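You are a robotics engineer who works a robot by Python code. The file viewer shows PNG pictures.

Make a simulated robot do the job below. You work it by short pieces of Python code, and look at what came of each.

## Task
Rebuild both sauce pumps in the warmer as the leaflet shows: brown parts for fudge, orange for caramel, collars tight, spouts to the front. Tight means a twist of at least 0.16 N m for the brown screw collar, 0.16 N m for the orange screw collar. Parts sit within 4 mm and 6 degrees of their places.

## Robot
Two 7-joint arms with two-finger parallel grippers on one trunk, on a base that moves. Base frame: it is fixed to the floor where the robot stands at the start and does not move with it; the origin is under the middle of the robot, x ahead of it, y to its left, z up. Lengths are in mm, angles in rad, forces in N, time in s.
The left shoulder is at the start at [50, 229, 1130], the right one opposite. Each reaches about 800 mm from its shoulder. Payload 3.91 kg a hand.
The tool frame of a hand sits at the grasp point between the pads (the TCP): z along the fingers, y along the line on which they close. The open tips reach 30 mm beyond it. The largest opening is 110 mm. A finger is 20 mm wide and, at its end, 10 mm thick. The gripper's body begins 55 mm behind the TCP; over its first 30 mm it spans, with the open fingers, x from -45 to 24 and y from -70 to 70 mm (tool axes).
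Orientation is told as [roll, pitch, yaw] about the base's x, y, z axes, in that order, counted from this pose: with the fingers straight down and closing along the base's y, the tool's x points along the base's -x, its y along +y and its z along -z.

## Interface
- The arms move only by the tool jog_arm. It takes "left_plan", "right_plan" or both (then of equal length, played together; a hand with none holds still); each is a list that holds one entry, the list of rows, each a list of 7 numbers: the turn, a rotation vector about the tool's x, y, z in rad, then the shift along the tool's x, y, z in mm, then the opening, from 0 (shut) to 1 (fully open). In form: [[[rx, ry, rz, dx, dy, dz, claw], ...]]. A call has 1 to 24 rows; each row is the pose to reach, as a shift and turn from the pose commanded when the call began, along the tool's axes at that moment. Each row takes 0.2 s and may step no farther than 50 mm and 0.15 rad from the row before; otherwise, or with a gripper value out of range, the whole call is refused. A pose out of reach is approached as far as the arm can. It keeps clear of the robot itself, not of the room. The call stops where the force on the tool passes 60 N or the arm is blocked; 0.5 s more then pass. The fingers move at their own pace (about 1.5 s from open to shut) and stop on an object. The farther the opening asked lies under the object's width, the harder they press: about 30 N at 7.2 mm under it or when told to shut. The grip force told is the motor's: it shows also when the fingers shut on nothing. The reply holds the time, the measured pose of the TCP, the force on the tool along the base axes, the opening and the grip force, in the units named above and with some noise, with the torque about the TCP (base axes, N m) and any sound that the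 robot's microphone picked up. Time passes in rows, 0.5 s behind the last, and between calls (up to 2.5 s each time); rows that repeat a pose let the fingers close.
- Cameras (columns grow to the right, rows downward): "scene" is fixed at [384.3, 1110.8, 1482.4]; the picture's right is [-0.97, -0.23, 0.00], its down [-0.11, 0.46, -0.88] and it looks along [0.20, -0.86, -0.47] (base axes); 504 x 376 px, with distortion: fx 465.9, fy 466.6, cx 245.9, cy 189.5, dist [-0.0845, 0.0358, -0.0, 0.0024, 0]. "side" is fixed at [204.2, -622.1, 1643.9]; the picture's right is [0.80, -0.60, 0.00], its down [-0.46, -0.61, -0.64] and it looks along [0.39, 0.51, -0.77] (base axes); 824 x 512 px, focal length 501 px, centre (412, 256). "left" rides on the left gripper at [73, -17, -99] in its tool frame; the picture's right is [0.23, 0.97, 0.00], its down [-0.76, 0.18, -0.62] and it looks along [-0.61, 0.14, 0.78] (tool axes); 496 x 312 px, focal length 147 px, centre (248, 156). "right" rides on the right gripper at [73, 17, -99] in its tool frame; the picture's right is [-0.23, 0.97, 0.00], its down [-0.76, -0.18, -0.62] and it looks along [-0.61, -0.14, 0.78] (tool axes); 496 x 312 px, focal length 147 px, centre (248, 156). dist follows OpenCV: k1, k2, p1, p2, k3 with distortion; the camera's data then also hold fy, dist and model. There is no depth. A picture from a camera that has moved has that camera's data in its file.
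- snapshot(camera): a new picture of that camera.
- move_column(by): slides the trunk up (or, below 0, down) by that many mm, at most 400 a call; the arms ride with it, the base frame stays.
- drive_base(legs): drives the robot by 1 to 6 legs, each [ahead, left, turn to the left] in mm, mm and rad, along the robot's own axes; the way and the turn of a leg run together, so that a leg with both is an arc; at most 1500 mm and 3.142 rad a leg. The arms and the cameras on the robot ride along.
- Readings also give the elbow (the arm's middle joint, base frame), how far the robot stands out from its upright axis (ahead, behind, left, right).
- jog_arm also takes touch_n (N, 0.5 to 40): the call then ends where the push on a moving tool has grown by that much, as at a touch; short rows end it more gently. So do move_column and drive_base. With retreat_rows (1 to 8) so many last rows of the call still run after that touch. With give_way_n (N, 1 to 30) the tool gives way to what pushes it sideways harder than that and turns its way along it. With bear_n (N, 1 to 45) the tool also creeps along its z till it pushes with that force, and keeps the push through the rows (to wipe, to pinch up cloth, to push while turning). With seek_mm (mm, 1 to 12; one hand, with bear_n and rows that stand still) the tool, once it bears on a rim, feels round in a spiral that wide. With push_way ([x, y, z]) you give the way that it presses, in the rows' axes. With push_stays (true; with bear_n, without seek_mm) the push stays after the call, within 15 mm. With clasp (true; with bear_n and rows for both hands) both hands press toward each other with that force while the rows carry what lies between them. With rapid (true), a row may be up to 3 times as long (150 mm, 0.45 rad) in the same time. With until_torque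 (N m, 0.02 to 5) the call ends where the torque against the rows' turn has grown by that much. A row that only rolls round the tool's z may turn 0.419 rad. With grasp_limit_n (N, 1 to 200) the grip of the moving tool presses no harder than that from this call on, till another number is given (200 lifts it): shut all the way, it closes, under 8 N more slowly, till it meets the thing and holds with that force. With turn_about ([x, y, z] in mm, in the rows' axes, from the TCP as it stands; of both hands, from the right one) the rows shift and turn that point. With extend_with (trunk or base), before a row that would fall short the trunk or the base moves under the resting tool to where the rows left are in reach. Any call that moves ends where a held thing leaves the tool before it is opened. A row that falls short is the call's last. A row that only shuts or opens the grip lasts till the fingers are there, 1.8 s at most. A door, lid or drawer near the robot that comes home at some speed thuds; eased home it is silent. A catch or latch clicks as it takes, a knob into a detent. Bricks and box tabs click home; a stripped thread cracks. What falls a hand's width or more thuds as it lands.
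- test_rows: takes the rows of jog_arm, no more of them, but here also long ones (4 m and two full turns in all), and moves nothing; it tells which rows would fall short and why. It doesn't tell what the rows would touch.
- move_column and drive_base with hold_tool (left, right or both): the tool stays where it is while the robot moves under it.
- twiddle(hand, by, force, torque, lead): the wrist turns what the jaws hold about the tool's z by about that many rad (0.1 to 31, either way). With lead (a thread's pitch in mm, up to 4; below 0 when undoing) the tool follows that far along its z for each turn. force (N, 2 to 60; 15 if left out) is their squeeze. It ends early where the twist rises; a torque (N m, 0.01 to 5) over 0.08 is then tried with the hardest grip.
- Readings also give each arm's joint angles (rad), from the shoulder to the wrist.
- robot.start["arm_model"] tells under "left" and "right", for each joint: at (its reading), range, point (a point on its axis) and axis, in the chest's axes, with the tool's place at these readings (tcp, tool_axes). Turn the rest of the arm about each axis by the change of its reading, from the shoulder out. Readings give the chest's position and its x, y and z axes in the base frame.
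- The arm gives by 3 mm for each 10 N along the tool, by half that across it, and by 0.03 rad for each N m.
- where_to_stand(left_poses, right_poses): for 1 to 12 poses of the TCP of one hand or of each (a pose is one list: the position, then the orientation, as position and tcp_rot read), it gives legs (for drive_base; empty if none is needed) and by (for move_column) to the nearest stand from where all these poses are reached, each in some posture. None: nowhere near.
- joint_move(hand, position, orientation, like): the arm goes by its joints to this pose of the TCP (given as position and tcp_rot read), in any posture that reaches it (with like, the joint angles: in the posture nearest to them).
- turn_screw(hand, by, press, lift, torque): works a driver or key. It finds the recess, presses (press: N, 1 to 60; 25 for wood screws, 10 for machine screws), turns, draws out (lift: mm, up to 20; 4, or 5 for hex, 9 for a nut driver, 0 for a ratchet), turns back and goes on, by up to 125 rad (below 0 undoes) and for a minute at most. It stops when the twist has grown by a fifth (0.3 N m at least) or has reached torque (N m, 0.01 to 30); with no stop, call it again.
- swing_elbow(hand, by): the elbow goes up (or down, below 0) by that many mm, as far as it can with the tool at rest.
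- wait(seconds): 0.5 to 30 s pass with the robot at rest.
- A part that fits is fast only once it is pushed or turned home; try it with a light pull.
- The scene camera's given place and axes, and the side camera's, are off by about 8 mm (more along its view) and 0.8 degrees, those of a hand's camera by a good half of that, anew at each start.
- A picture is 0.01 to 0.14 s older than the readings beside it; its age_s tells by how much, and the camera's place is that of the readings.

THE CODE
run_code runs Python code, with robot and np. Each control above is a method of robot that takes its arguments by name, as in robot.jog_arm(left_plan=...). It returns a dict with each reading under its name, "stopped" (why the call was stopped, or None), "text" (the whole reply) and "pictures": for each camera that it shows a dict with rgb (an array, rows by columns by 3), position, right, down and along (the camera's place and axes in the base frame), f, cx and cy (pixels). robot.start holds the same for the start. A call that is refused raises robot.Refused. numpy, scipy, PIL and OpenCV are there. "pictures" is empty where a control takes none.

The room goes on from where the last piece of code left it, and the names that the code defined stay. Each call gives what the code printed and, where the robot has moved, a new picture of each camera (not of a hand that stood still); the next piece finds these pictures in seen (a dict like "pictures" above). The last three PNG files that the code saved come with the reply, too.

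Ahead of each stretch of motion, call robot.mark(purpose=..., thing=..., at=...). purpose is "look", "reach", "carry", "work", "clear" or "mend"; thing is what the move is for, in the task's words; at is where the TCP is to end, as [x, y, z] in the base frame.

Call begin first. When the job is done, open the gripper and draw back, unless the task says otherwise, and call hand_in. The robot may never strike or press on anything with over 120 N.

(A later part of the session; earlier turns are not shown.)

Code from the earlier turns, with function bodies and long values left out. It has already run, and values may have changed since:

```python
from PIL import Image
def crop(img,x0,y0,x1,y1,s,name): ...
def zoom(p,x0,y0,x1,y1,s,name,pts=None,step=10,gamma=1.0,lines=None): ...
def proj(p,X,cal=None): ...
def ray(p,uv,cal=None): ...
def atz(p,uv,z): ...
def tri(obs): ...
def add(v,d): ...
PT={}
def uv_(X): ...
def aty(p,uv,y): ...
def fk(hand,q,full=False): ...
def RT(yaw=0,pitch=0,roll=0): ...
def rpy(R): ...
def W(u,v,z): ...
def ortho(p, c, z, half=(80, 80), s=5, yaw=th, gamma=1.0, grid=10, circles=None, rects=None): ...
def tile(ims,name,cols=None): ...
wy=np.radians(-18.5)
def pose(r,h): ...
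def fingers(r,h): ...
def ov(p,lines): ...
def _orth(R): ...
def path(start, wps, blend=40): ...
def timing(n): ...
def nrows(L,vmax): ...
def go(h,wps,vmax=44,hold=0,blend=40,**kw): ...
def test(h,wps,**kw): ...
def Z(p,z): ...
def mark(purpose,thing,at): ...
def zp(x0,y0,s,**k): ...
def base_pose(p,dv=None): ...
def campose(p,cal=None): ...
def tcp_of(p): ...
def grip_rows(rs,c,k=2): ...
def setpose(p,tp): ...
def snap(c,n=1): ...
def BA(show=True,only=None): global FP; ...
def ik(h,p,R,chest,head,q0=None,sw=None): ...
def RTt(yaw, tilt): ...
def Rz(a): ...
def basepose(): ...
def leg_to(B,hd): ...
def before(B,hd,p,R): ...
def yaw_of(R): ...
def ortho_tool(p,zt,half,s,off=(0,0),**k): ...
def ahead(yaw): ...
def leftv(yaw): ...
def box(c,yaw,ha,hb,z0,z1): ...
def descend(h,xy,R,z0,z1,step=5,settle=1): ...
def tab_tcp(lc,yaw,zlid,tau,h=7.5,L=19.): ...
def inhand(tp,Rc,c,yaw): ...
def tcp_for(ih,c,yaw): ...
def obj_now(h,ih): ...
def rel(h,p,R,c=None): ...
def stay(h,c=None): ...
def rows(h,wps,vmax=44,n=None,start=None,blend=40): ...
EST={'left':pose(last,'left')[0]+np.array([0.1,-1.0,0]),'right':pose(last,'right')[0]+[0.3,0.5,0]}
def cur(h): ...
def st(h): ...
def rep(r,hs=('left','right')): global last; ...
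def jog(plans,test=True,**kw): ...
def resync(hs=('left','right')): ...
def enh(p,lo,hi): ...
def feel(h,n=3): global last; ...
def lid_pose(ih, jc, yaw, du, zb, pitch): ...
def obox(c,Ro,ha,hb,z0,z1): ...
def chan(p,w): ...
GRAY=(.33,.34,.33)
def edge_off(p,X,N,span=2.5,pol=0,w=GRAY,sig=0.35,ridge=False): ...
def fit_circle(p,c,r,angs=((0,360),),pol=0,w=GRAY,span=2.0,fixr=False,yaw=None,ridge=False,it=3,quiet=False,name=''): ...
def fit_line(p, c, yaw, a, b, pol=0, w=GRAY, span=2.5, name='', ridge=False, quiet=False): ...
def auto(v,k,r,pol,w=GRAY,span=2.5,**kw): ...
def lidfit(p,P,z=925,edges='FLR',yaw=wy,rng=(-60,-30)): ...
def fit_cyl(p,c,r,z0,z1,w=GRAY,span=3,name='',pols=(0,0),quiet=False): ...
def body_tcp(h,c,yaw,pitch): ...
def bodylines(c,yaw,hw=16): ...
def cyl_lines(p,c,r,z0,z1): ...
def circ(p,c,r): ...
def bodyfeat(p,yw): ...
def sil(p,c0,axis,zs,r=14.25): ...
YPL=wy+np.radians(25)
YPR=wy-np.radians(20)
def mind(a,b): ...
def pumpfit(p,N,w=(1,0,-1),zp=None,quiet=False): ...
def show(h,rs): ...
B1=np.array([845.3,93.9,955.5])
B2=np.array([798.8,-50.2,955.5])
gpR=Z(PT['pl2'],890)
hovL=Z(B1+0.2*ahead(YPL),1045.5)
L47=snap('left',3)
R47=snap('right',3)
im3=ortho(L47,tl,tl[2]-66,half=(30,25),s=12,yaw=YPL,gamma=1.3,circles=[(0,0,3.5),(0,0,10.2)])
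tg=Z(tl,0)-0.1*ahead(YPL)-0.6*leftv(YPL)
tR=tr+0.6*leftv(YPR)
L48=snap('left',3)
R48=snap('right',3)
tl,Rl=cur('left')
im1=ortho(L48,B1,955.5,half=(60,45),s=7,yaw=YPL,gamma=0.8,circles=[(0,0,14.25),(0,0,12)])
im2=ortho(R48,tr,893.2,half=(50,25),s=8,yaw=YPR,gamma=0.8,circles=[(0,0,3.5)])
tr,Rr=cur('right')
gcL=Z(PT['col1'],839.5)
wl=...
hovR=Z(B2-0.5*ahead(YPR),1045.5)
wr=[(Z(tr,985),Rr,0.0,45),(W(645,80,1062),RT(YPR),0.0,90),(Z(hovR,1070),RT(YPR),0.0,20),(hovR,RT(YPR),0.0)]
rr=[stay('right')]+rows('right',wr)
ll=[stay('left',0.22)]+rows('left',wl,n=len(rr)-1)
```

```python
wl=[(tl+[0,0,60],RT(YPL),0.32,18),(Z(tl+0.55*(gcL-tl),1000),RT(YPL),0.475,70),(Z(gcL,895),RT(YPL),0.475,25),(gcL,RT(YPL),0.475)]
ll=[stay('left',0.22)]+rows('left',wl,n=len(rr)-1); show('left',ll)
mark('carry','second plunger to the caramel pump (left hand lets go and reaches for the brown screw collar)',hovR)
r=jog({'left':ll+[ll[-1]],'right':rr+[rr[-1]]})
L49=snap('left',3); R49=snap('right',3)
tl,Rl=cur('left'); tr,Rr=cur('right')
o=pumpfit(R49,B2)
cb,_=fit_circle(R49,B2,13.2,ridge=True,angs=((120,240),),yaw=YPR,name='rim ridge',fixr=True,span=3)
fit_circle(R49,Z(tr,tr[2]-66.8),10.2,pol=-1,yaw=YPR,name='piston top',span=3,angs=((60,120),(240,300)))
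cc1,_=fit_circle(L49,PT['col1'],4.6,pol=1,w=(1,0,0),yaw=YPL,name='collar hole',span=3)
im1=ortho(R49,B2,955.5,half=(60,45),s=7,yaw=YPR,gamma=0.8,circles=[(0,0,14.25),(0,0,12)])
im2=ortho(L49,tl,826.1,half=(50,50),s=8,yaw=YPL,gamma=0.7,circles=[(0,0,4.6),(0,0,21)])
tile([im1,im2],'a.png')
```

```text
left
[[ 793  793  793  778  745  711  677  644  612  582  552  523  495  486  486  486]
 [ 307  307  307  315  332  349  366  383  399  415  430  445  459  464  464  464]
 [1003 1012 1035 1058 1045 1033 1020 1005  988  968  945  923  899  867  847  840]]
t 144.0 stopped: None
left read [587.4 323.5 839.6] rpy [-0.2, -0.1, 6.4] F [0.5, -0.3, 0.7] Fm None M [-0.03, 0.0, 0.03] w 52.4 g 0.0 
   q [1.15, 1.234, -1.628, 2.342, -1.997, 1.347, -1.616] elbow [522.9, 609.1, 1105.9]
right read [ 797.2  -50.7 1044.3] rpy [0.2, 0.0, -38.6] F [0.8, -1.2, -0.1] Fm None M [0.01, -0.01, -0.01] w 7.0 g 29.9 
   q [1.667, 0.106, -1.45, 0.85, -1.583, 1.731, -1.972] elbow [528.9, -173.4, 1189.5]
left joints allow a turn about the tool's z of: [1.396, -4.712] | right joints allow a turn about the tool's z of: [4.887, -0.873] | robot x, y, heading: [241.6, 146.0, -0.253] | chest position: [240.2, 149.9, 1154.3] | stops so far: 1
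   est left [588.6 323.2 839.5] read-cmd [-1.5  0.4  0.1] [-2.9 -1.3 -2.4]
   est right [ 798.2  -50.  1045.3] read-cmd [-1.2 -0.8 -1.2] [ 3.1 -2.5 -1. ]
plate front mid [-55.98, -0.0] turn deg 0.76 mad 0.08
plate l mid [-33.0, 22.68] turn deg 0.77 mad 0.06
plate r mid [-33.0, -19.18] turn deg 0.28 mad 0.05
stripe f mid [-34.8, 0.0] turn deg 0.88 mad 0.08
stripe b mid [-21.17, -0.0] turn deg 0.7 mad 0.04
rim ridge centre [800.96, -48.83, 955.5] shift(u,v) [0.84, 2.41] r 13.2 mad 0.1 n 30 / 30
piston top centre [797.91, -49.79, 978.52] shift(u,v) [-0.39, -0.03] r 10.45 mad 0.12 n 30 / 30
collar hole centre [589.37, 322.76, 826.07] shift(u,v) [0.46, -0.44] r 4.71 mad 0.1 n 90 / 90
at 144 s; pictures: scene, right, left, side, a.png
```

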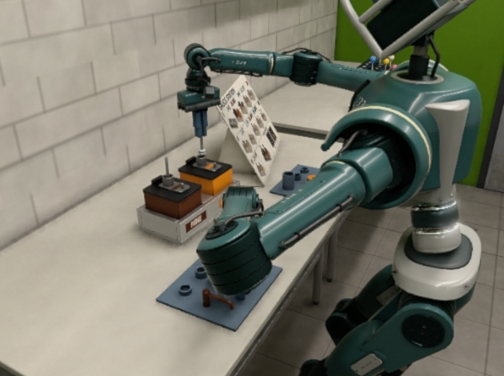

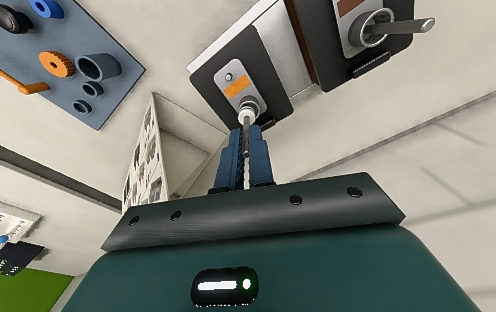

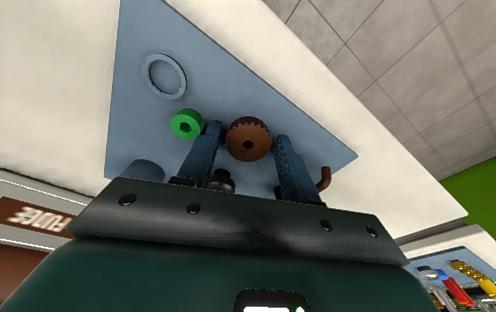

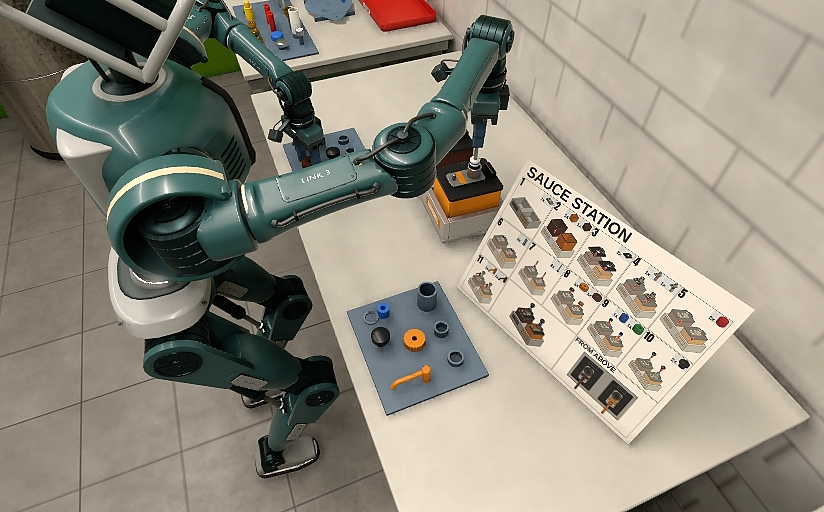

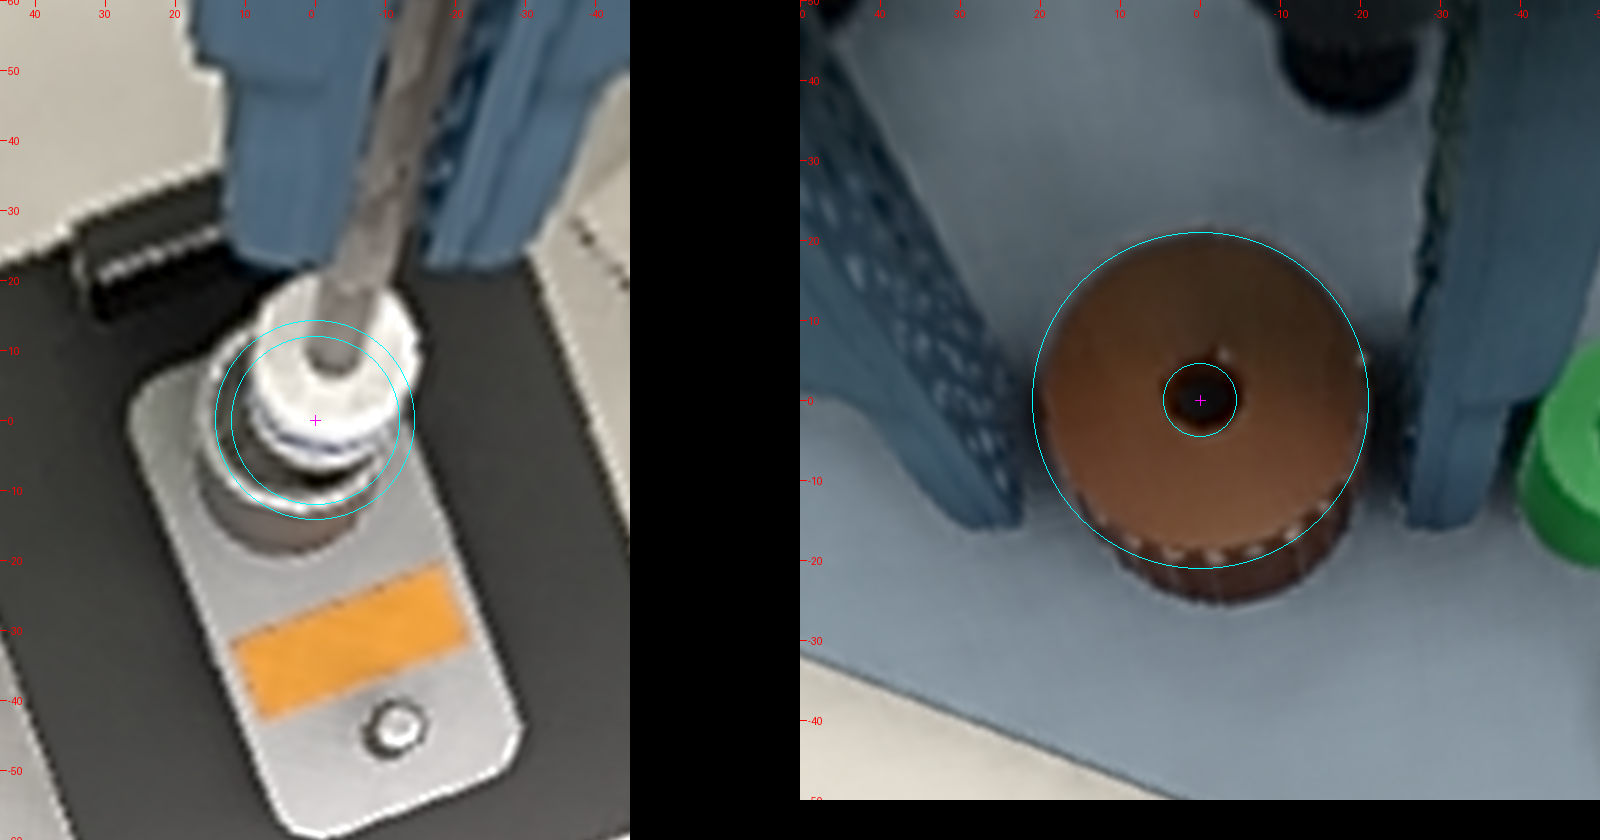

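```python
tg=Z(tr,0)+np.array([2.0,0.75,0])
mark('carry','plunger into the caramel pump (left hand grips the brown screw collar)',Z(tg,1003))
rr=[rel('right',Z(tg,z),RT(YPR)) for z in np.r_[1044.5,1042,np.arange(1038,1008,-4.8),np.arange(1006,996,-3.)]]
tL=tl+0.5*ahead(YPL)-0.4*leftv(YPL)
ll=[rel('left',tL,RT(YPL),0.28)]*len(rr)
r=jog({'left':ll,'right':rr},touch_n=3)
L50=snap('left',3); R50=snap('right',3)
tl,Rl=cur('left'); tr,Rr=cur('right')
o=pumpfit(R50,B2)
cc1,_=fit_circle(L50,Z(tl,826.1),4.6,pol=1,w=(1,0,0),yaw=YPL,name='collar hole',span=3)
im1=ortho(R50,B2,955.5,half=(60,45),s=7,yaw=YPR,gamma=0.8,circles=[(0,0,14.25),(0,0,12)])
im2=ortho(L50,tl,826.1,half=(50,50),s=8,yaw=YPL,gamma=0.7,circles=[(0,0,4.6),(0,0,21)])
tile([im1,im2],'a.png')
```

```text
t 145.0 stopped: stopped in row 3 (left hand): the force on the tool changed by as much as was asked; the commanded pose now lies on the row's line, as far along as the tool got
left read [590.  322.1 841.2] rpy [-0.2, -0.1, 6.4] F [-0.3, 0.3, -0.1] Fm None M [-0.01, 0.02, -0.01] w 38.4 g 28.8 
   q [1.152, 1.232, -1.627, 2.339, -1.993, 1.349, -1.618] elbow [525.5, 608.7, 1106.2]
right read [ 798.4  -50.3 1043.8] rpy [0.2, 0.0, -38.6] F [0.5, 0.8, 0.4] Fm None M [0.0, -0.01, -0.02] w 7.0 g 30.1 
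   q [1.667, 0.096, -1.452, 0.827, -1.585, 1.73, -1.984] elbow [526.3, -169.6, 1184.5]
left joints allow a turn about the tool's z of: [1.396, -4.712] | right joints allow a turn about the tool's z of: [4.887, -0.873] | robot x, y, heading: [241.6, 146.0, -0.253] | chest position: [240.3, 149.9, 1154.3] | stops so far: 1
   est left [589.2 322.9 841.2] read-cmd [ 0.8 -0.8  0. ] [-2.9 -1.3 -2.4]
   est right [ 800.   -49.4 1043.8] read-cmd [-1.8 -1.   0. ] [ 3.1 -2.5 -1. ]
plate front mid [-56.81, -0.0] turn deg 0.74 mad 0.09
plate l mid [-33.0, 22.97] turn deg 0.73 mad 0.04
plate r mid [-33.0, -18.72] turn deg 0.33 mad 0.05
stripe f mid [-35.75, -0.0] turn deg 0.77 mad 0.05
stripe b mid [-22.13, 0.0] turn deg 0.62 mad 0.03
collar hole centre [590.61, 323.63, 826.1] shift(u,v) [1.5, 0.61] r 5.27 mad 0.19 n 90 / 90
at 145 s; pictures: scene, left, side, a.png
```

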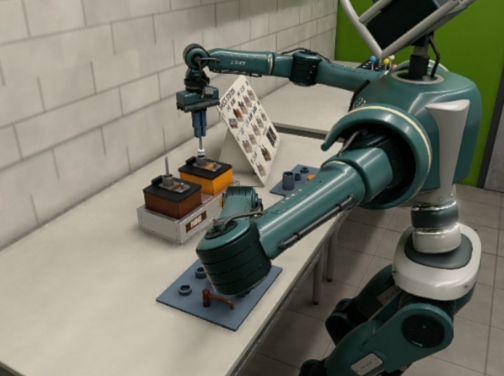

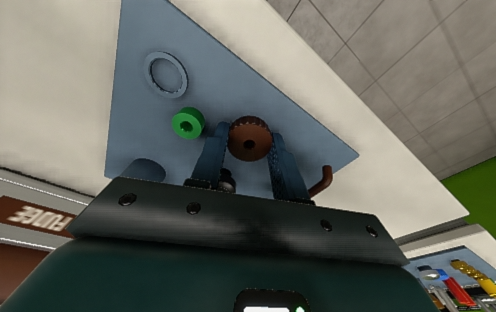

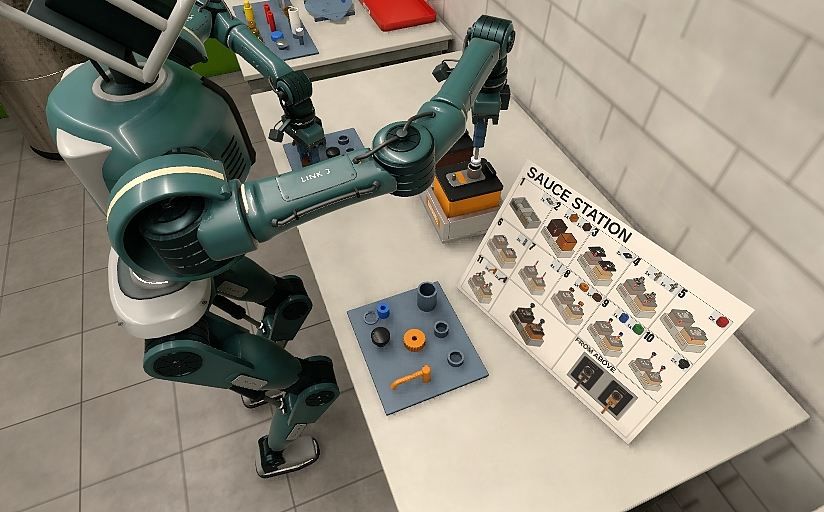

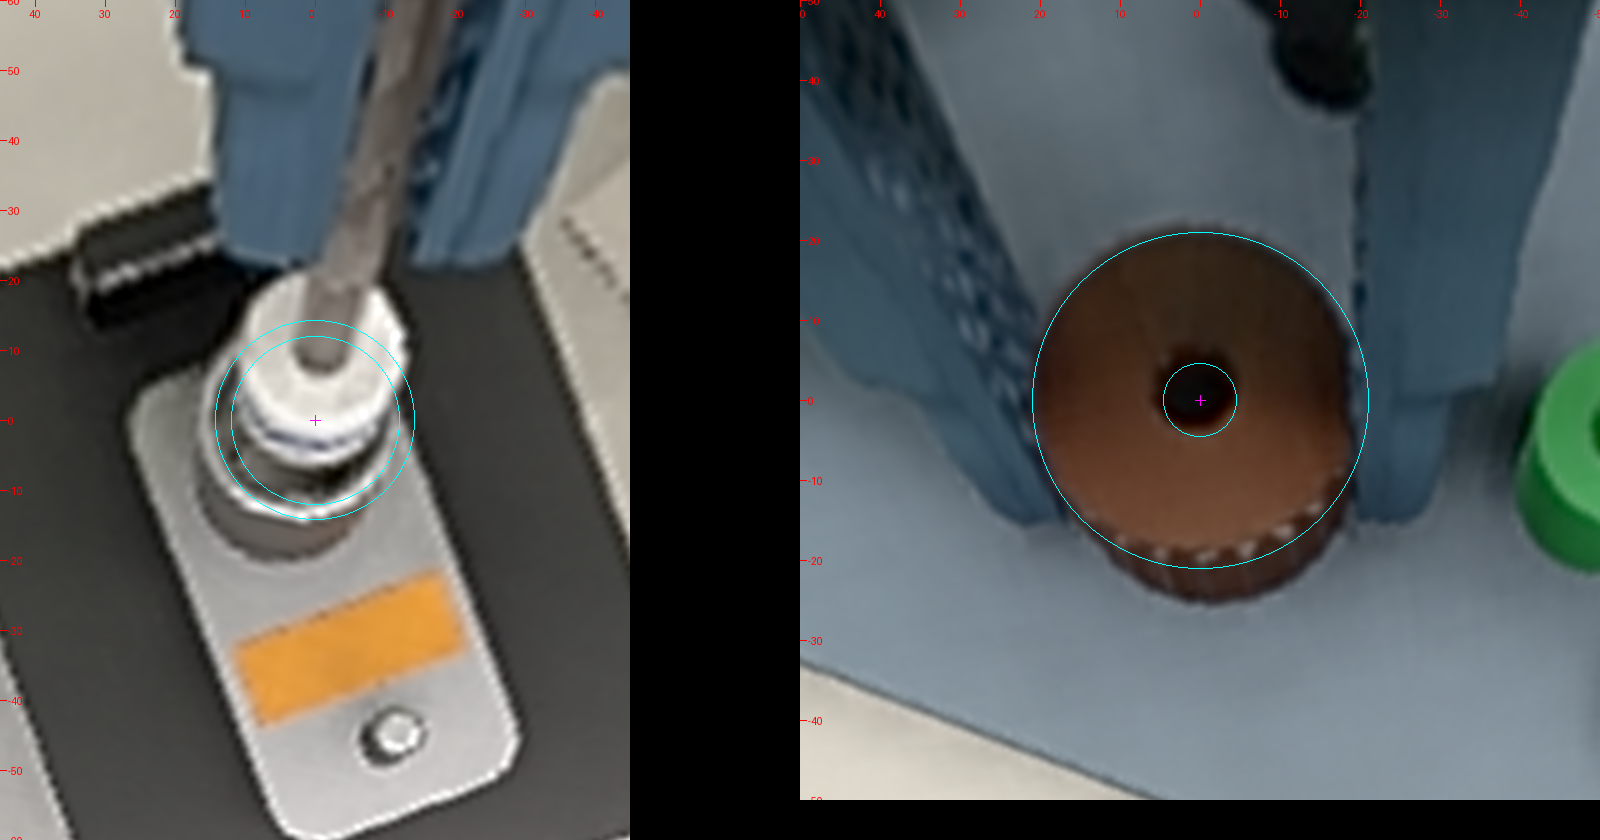

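```python
cb,_=fit_circle(R50,B2,13.2,ridge=True,angs=((120,240),),yaw=YPR,name='rim ridge',fixr=True,span=3)
cpp,_=fit_circle(R50,Z(tr,tr[2]-66.8),10.2,pol=-1,yaw=YPR,name='piston top',span=3,angs=((60,120),(240,300)))
d=cb-cpp; d[2]=0; print(d)
tg=Z(tr,0)+0.6*d-0.4*ahead(wy)
mark('carry','plunger into the caramel pump',Z(tg,1003))
rr=[rel('right',Z(tg,z),RT(YPR)) for z in np.r_[1042,np.arange(1038,1008,-4.8),np.arange(1006,996,-3.)]]
r=jog({'right':rr},touch_n=3)
R51=snap('right',3); tr,Rr=cur('right')
o=pumpfit(R51,B2)
im1=ortho(R51,B2,955.5,half=(60,45),s=7,yaw=YPR,gamma=0.8,circles=[(0,0,14.25),(0,0,12)])
im2=zoom(R49,330,0,450,70,8,'t.png',gamma=0.8,lines=[circ(R49,B1,14.25),circ(R49,Z(B1,1006),3.5)])
tile([im1,im2],'a.png')
```

```text
rim ridge centre [800.21, -48.07, 955.5] shift(u,v) [-0.22, 2.54] r 13.2 mad 0.09 n 30 / 30
piston top centre [799.66, -49.11, 977.0] shift(u,v) [-0.46, -0.04] r 10.47 mad 0.12 n 29 / 30
[0.5 1.  0. ]
t 148.0 stopped: stopped in row 12 (right hand): the force on the tool changed by as much as was asked; the commanded pose now lies on the row's line, as far along as the tool got
right read [ 800.6  -49.  1004.7] rpy [0.2, 0.0, -38.6] F [-0.5, -0.1, 0.5] Fm None M [-0.02, 0.04, 0.02] w 7.0 g 30.3 
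   q [1.604, 0.103, -1.477, 0.85, -1.607, 1.667, -1.974] elbow [529.9, -174.3, 1168.2]
right joints allow a turn about the tool's z of: [4.887, -0.873] | robot x, y, heading: [241.6, 146.0, -0.253] | chest position: [240.1, 149.9, 1154.3] | stops so far: 1
   est right [ 800.1  -48.7 1004.7] read-cmd [ 0.6 -0.4  0. ] [ 3.1 -2.5 -1. ]
plate front mid [-57.5, -0.0] turn deg 0.35 mad 0.06
plate l mid [-33.0, 22.09] turn deg 0.51 mad 0.05
plate r mid [-33.0, -19.52] turn deg 0.22 mad 0.04
stripe f mid [-36.51, -0.0] turn deg 0.59 mad 0.03
stripe b mid [-22.82, 0.0] turn deg 0.38 mad 0.03
at 148 s; pictures: scene, right, side, t.png, a.png
```

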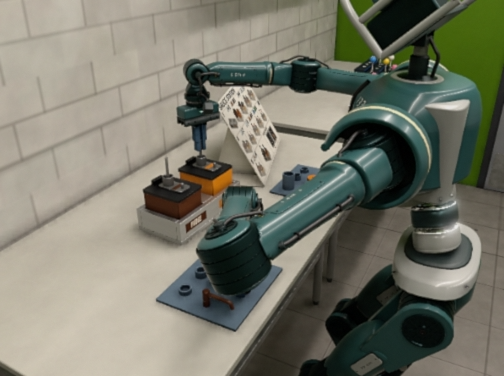

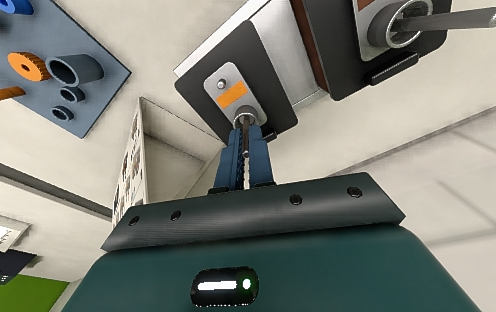

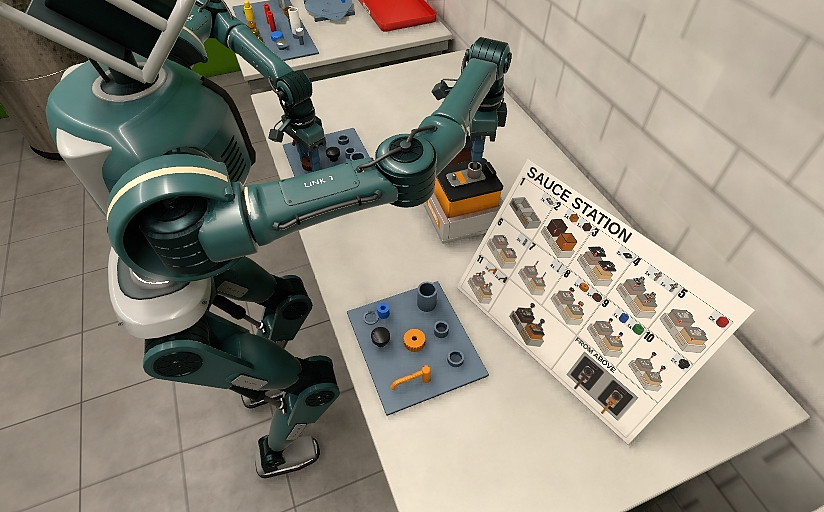

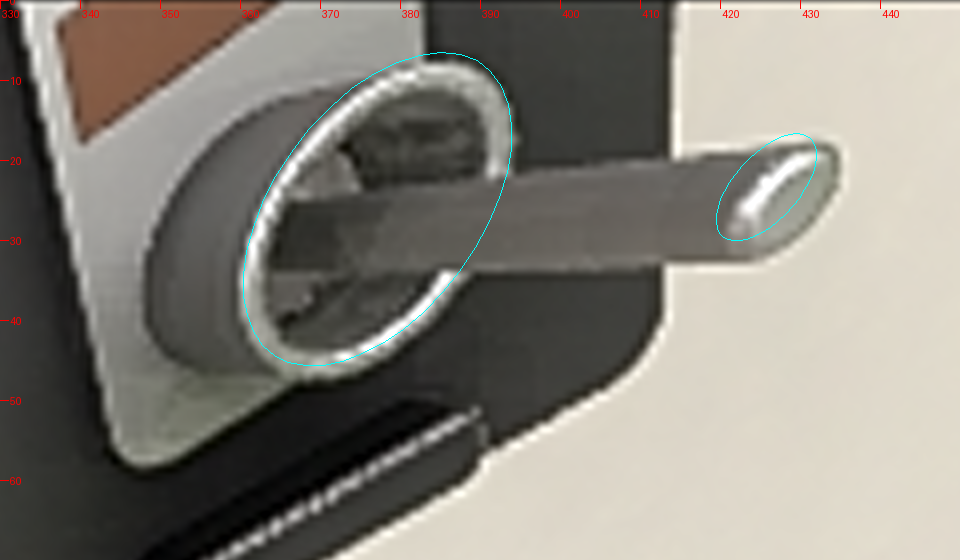

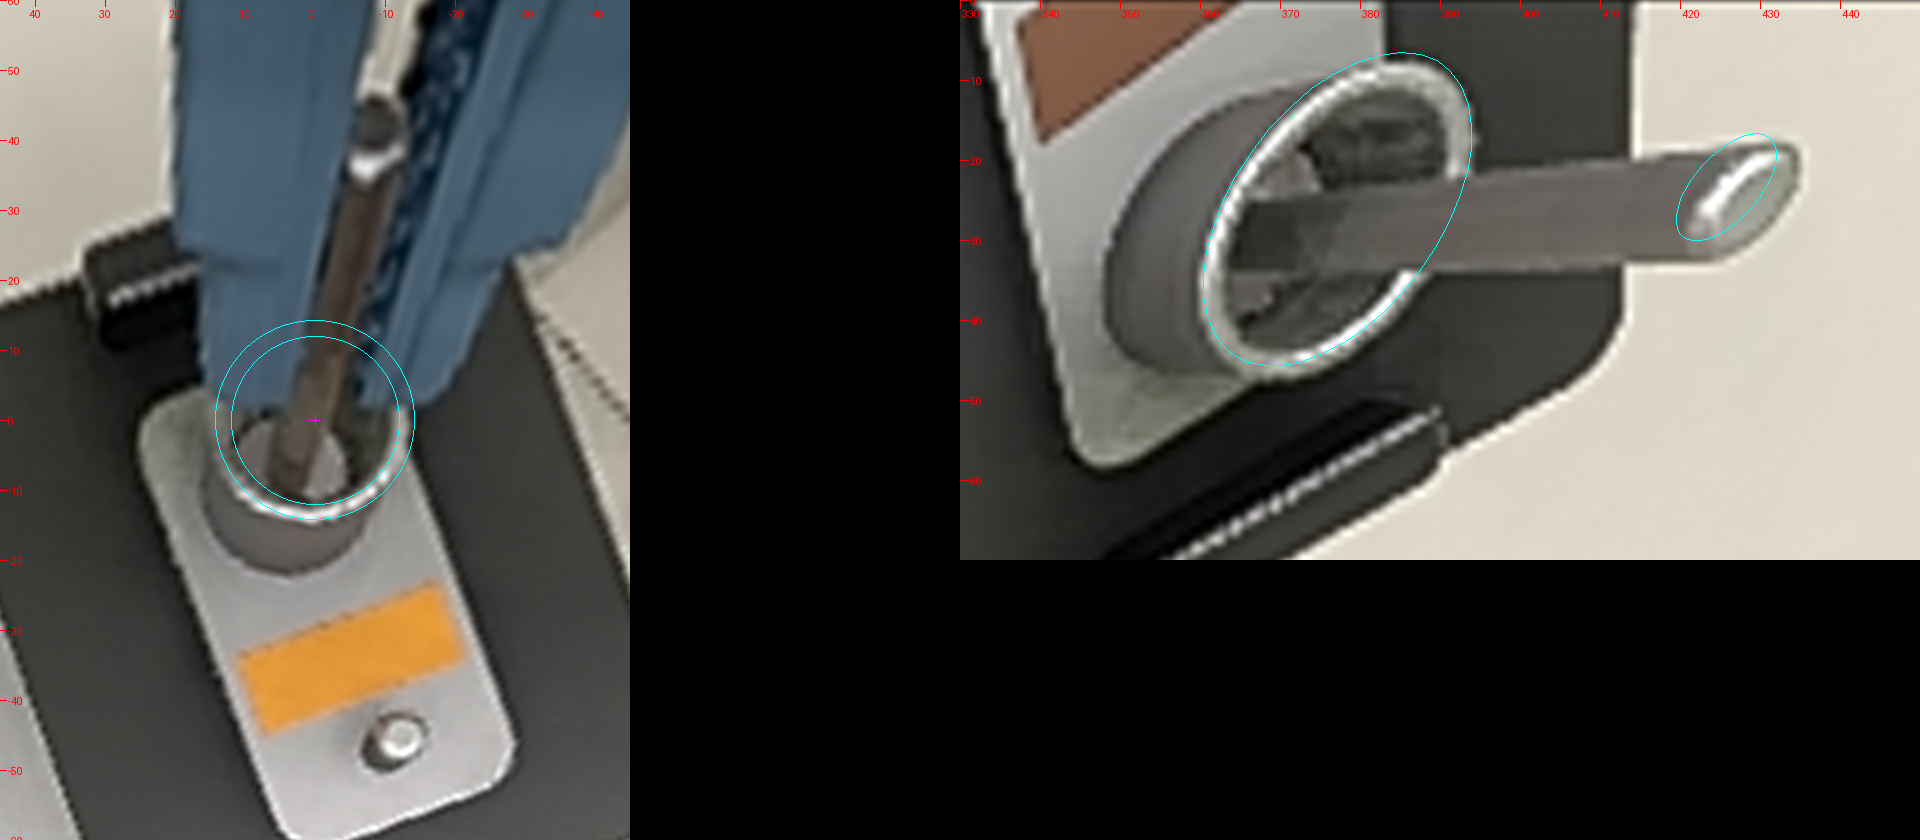

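```python
def rodsil(p,c0,zs,r=3.5,span=2.5,w=GRAY):
    v=np.array(c0)-np.array(p['position']); v[2]=0; v/=np.linalg.norm(v); n=np.array([-v[1],v[0],0]); out=[]
    for z in zs:
        e=[]
        for s_ in (-1,1):
            P=Z(c0,z)+s_*r*n+np.outer(np.linspace(-3,3,9),[0,0,1])
            d,g=edge_off(p,P,np.tile(s_*n,(9,1)),span,0,w); e.append(s_*(r+np.median(d)))
        out.append((z,(e[0]+e[1])/2,e[1]-e[0]))
    print('n (Uw,Tw)',np.round([n@ahead(wy),n@leftv(wy)],2)); print(np.round(np.array(out),2).T); return n,np.array(out)
for p in (R49,R50,R51):
    cb,rb=fit_circle(p,B1,13.2,ridge=True,angs=((130,400),),yaw=wy,name='rim1',span=3)
    rodsil(p,cb,[965,975,990,998])
    fit_circle(p,Z(cb,1006),3.3,pol=-1,angs=((-20,150),),yaw=wy,name='rod top',fixr=True)
ims=[ortho(p,B1,1006,half=(12,12),s=25,yaw=wy,circles=[(0,0,3.5)]) for p in (R49,R50)]
ims.append(ortho(R51,tr,tr[2]+3,half=(12,12),s=25,yaw=wy,circles=[(0,0,3.5)]))
tile(ims,'a.png')
cb,_=fit_circle(R51,B2,13.2,ridge=True,angs=((120,240),),yaw=YPR,name='rim2',fixr=True,span=3); print(cb-tr)
```

```text
rim1 centre [845.7, 93.41, 955.5] shift(u,v) [0.54, -0.34] r 13.33 mad 0.1 n 68 / 68
n (Uw,Tw) [-0.9  0.5]
[[965.  975.  990.  998. ]
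 [ -0.6  -0.6  -0.6  -0.6]
 [  7.7   8.    8.3   8. ]]
rod top centre [847.18, 94.45, 1006.0] shift(u,v) [1.07, 1.45] r 3.3 mad 0.09 n 43 / 43
rim1 centre [844.68, 93.48, 955.5] shift(u,v) [-0.45, -0.59] r 13.28 mad 0.1 n 68 / 68
n (Uw,Tw) [-0.9  0.5]
[[965.  975.  990.  998. ]
 [ -0.6  -0.5  -0.3  -0.5]
 [  7.7   8.2   8.1   8. ]]
rod top centre [845.9, 94.43, 1006.0] shift(u,v) [0.85, 1.29] r 3.3 mad 0.1 n 43 / 43
rim1 centre [843.05, 92.7, 955.5] shift(u,v) [-1.75, -1.86] r 13.28 mad 0.1 n 62 / 68
n (Uw,Tw) [-0.9  0.5]
[[965.  975.  990.  998. ]
 [ -0.5  -0.6  -0.5  -0.5]
 [  8.    8.1   7.8   7.8]]
rod top centre [841.28, 90.31, 1006.0] shift(u,v) [-0.92, -2.83] r 3.3 mad 0.35 n 35 / 43
rim2 centre [799.16, -48.96, 955.5] shift(u,v) [-0.49, 1.19] r 13.2 mad 0.1 n 30 / 30
[ -0.9  -0.3 -49.2]
at 148 s; pictures: a.png
```

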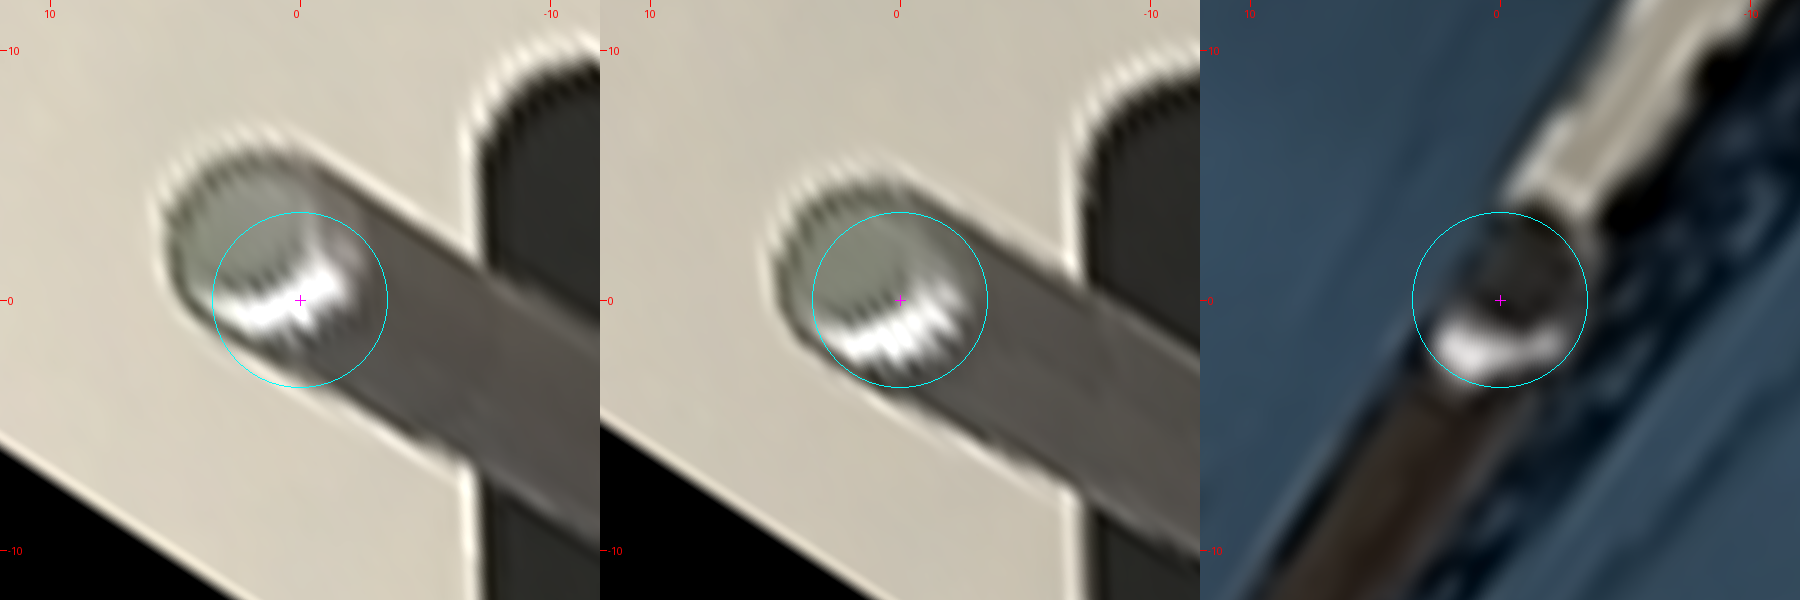

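```python
EST['left'][2]=840.3; tl,Rl=cur('left'); tr,Rr=cur('right')
B1=np.array([844.8,93.9,955.5]); B2=np.array([799.2,-49.4,955.5])
gcR=Z(PT['col2'],839.5)
wr=[(tr+[0,0,60],RT(YPR),0.32,18),(W(640,80,1010),RT(YPR),0.475,90),(Z(gcR,895),RT(YPR),0.475,25),(gcR,RT(YPR),0.475)]
rr=[stay('right',0.22)]+rows('right',wr)
hovL=Z(B1+0.5*ahead(wy)-0.9*ahead(YPL)-0.4*leftv(YPL),1029.5)
wl=[(Z(tl,925),Rl,0.28,45),(Z(tl+0.6*(B1-tl),1055),RT(YPL),0.28,70),(Z(hovL,1068),RT(YPL),0.28,16),(hovL,RT(YPL),0.28)]
ll=[stay('left')]+rows('left',wl,n=max(len(rr)-1,16))
print(len(ll),len(rr)); print(mind(ll,rr)); show('left',ll); show('right',rr)
```

```text
17 16
[427. 427. 427. 420. 396. 370. 355. 355. 367. 387. 412. 441. 474. 486. 487. 487. 487.]
left
[[ 486  486  486  489  505  531  559  586  614  643  673  705  737  770  792  792  792]
 [ 463  463  463  462  454  441  427  413  399  384  369  352  336  319  307  307  307]
 [ 840  849  870  903  935  956  976  996 1015 1034 1048 1057 1062 1066 1055 1036 1029]]
right
[[ 786  786  786  768  733  698  667  639  616  598  580  563  546  540  540  540]
 [ 159  159  159  149  130  111   88   62   32    0  -33  -66  -98 -110 -110 -110]
 [1005 1014 1038 1058 1045 1032 1017  999  981  961  941  922  901  869  847  839]]
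at 148 s; pictures: none, as the robot has not moved
```

```python
mark('carry','brown screw collar to the fudge pump (right hand lets go and reaches for the orange screw collar)',hovL)
r=jog({'left':ll+[ll[-1]],'right':rr+[rr[-1]]})
L52=snap('left',3); R52=snap('right',3)
tl,Rl=cur('left'); tr,Rr=cur('right')
o=pumpfit(L52,B1)
fit_circle(L52,Z(B1-45.5*ahead(wy),945),3.0,pol=-1,yaw=wy,name='stud top',span=3)
ch,_=fit_circle(L52,Z(tl,tl[2]-14),4.7,pol=1,w=(1,0,0),yaw=YPL,name='collar hole',span=3)
cc2,_=fit_circle(R52,Z(tr,826),4.7,pol=1,w=(1,0,0),yaw=YPR,name='collar2 hole',span=3)
im1=ortho(L52,tl,tl[2]-14,half=(55,35),s=8,yaw=YPL,gamma=0.8,circles=[(0,0,4.7),(0,0,20.5)])
im3=ortho(L52,B1,955.5,half=(55,35),s=8,yaw=YPL,gamma=0.8,circles=[(0,0,14.25)])
im2=ortho(R52,tr,826,half=(50,45),s=8,yaw=YPR,gamma=0.8,circles=[(0,0,4.7),(0,0,20.5)])
tile([im1,im3,im2],'a.png'); Image.open('a.png').resize((1944,792)).save('a.png')
```

```text
t 152.0 stopped: None
left read [ 842.8   91.8 1032. ] rpy [-0.2, -0.1, 6.4] F [-0.2, 0.3, -0.5] Fm None M [0.0, 0.01, 0.03] w 38.3 g 29.2 
   q [1.632, 0.201, -1.449, 0.899, -1.607, 1.712, -2.077] elbow [654.0, 320.9, 1178.6]
right read [ 493.  -246.5  839.8] rpy [-0.1, 0.2, -38.5] F [0.0, -0.7, -0.1] Fm None M [0.01, 0.01, -0.02] w 52.1 g 0.2 
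   q [1.161, 1.306, -1.571, 2.114, -1.873, 1.295, -1.873] elbow [247.0, -391.7, 1117.0]
left joints allow a turn about the tool's z of: [0.873, -5.061] | right joints allow a turn about the tool's z of: [4.887, -1.047] | robot x, y, heading: [241.6, 146.0, -0.253] | chest position: [240.1, 149.7, 1158.4] | stops so far: 1
   est left [ 844.2   93.  1029.9] read-cmd [-1.6 -1.4  2.5] [-2.9 -1.3 -2.4]
   est right [ 493.5 -244.9  839.5] read-cmd [-0.6 -1.8  0.3] [ 0.3  3.6 -0. ]
plate front mid [-57.13, 0.0] turn deg 1.38 mad 0.03
plate l mid [-33.0, 20.43] turn deg 0.77 mad 0.06
plate r mid [-33.0, -21.32] turn deg 0.57 mad 0.04
stripe f mid [-35.74, 0.0] turn deg 0.54 mad 0.04
stripe b mid [-23.09, 0.0] turn deg 0.88 mad 0.06
stud top centre [801.52, 107.75, 945.0] shift(u,v) [0.06, -0.6] r 2.94 mad 0.1 n 90 / 90
collar hole centre [844.71, 92.93, 1015.87] shift(u,v) [0.52, -0.15] r 4.73 mad 0.21 n 84 / 90
collar2 hole centre [493.47, -243.43, 826.0] shift(u,v) [-0.99, 1.14] r 4.59 mad 0.11 n 84 / 90
at 152 s; pictures: scene, right, left, side, a.png
```

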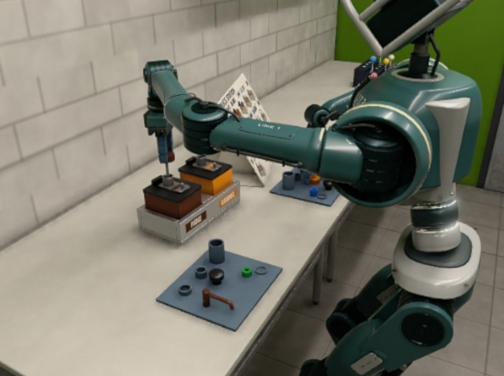

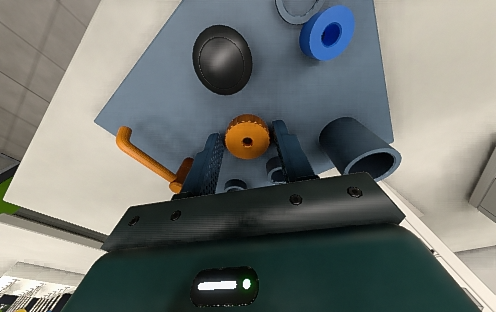

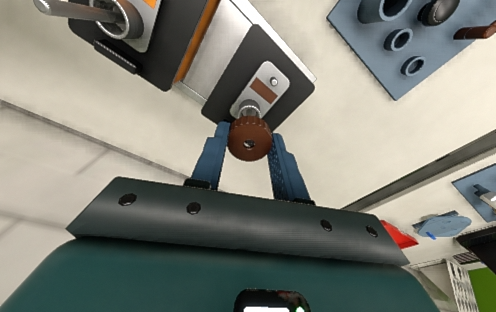

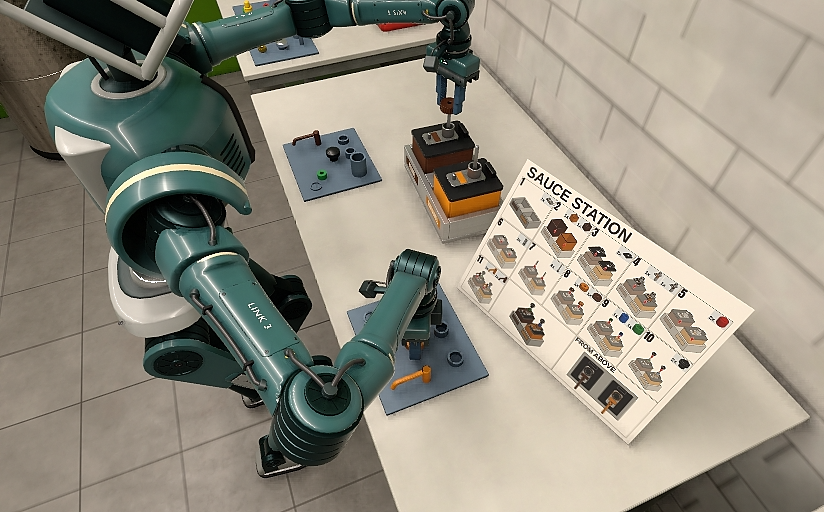

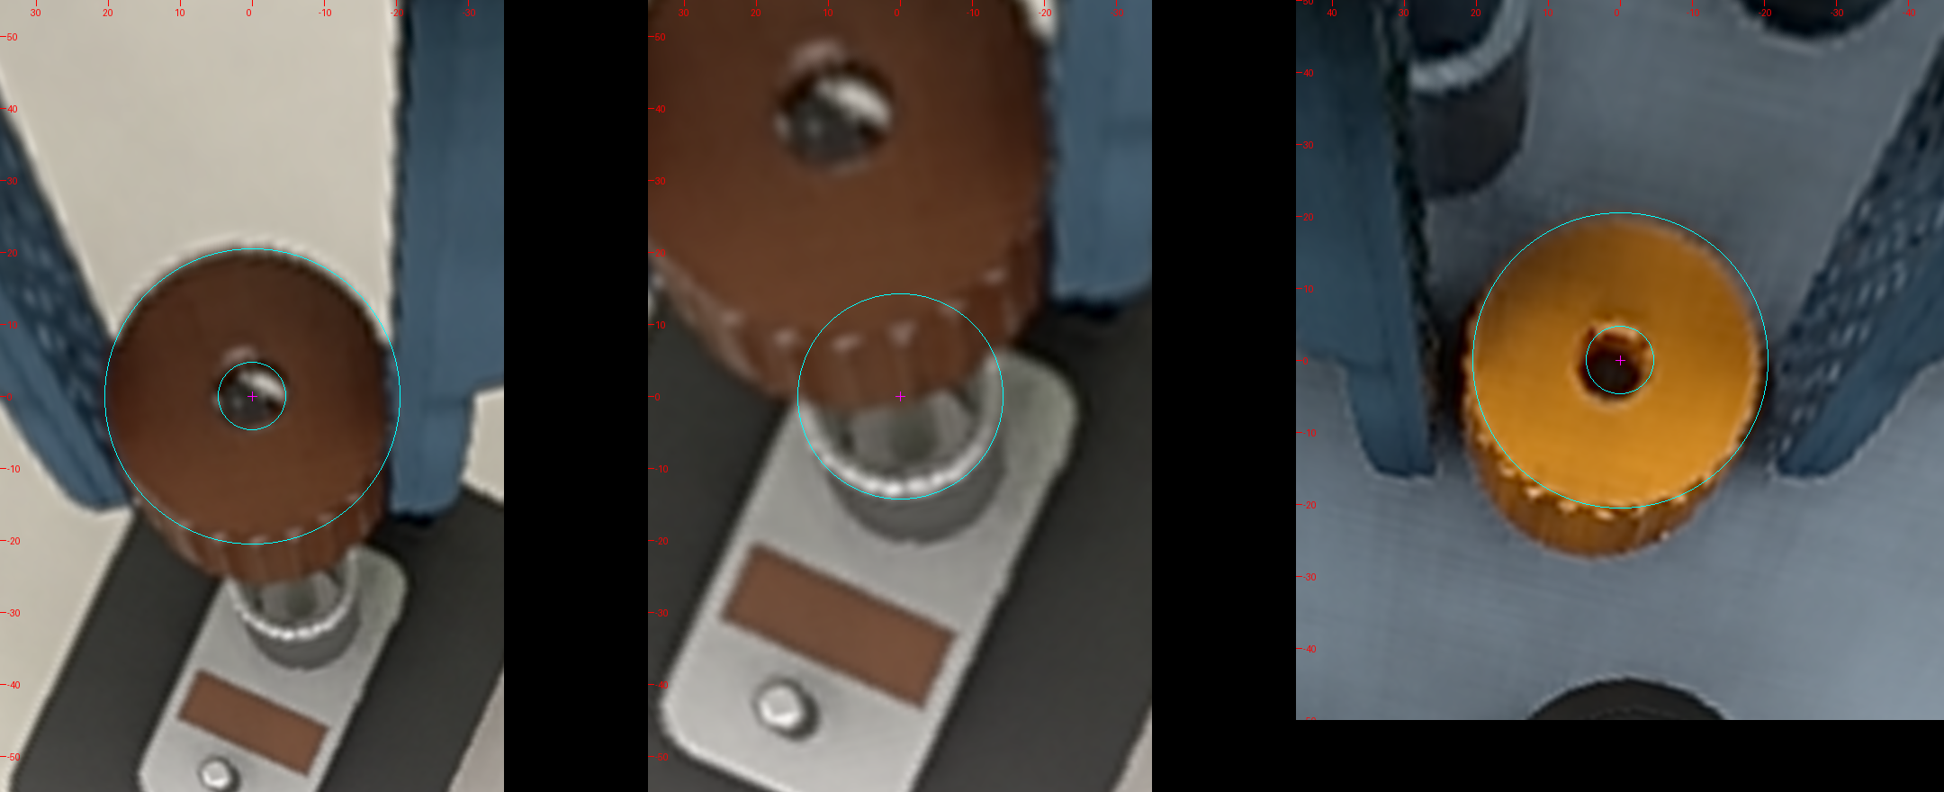

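```python
cb,rb=fit_circle(L52,B2,13.2,ridge=True,angs=((-40,230),),yaw=wy,name='rim2',span=3)
rodsil(L52,cb,[965,975,990,998])
tg=Z(tl,0)+0.7*leftv(wy)
mark('carry','brown screw collar onto the fudge pump',Z(tg,980))
ll=[rel('left',Z(tg,z),RT(YPL)) for z in np.r_[1028.5,1026,1023,1020,np.arange(1015.5,990,-4.8),np.arange(988,971,-3.)]]
r=jog({'left':ll},touch_n=4)
L53=snap('left',3); tl,Rl=cur('left')
o=pumpfit(L53,B1)
im1=ortho(L53,tl,tl[2]-14,half=(55,45),s=8,yaw=YPL,gamma=0.8,circles=[(0,0,4.7),(0,0,20.5)])
C53=snap('scene',3); q=proj(C53,np.array([B1]))[0]
i2=zoom(C53,int(q[0]-35),int(q[1]-40),int(q[0]+45),int(q[1]+35),11,'t.png',gamma=0.7)
tile([im1,i2],'a.png')
```

```text
rim2 centre [801.05, -46.62, 955.5] shift(u,v) [0.87, 3.22] r 13.1 mad 0.09 n 56 / 68
n (Uw,Tw) [0.8 0.5]
[[965.  975.  990.  998. ]
 [  0.2   0.2   0.3   1.2]
 [  8.1   8.3   8.    5.8]]
t 155.7 stopped: stopped in row 16 (left hand): the force on the tool changed by as much as was asked; the commanded pose now lies on the row's line, as far along as the tool got
left read [843.7  94.2 980.8] rpy [-0.2, -0.1, 6.4] F [0.2, -0.5, 1.6] Fm None M [-0.01, 0.01, 0.02] w 38.3 g 29.2 
   q [1.552, 0.218, -1.478, 0.925, -1.641, 1.628, -2.072] elbow [656.7, 328.1, 1153.6]
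left joints allow a turn about the tool's z of: [0.873, -5.061] | robot x, y, heading: [241.6, 146.0, -0.253] | chest position: [240.0, 149.7, 1158.3] | stops so far: 1
   est left [844.3  93.7 980.8] read-cmd [-0.7  0.5  0. ] [-2.9 -1.3 -2.4]
plate front mid [-58.48, 0.0] turn deg 1.7 mad 0.03
plate l mid [-33.0, 20.2] turn deg 1.02 mad 0.04
plate r mid [-33.0, -21.72] turn deg 1.09 mad 0.04
stripe f mid [-37.02, 0.0] turn deg 0.99 mad 0.03
stripe b mid [-24.12, -0.0] turn deg 1.23 mad 0.06
at 156 s; pictures: scene, left, side, t.png, a.png
```

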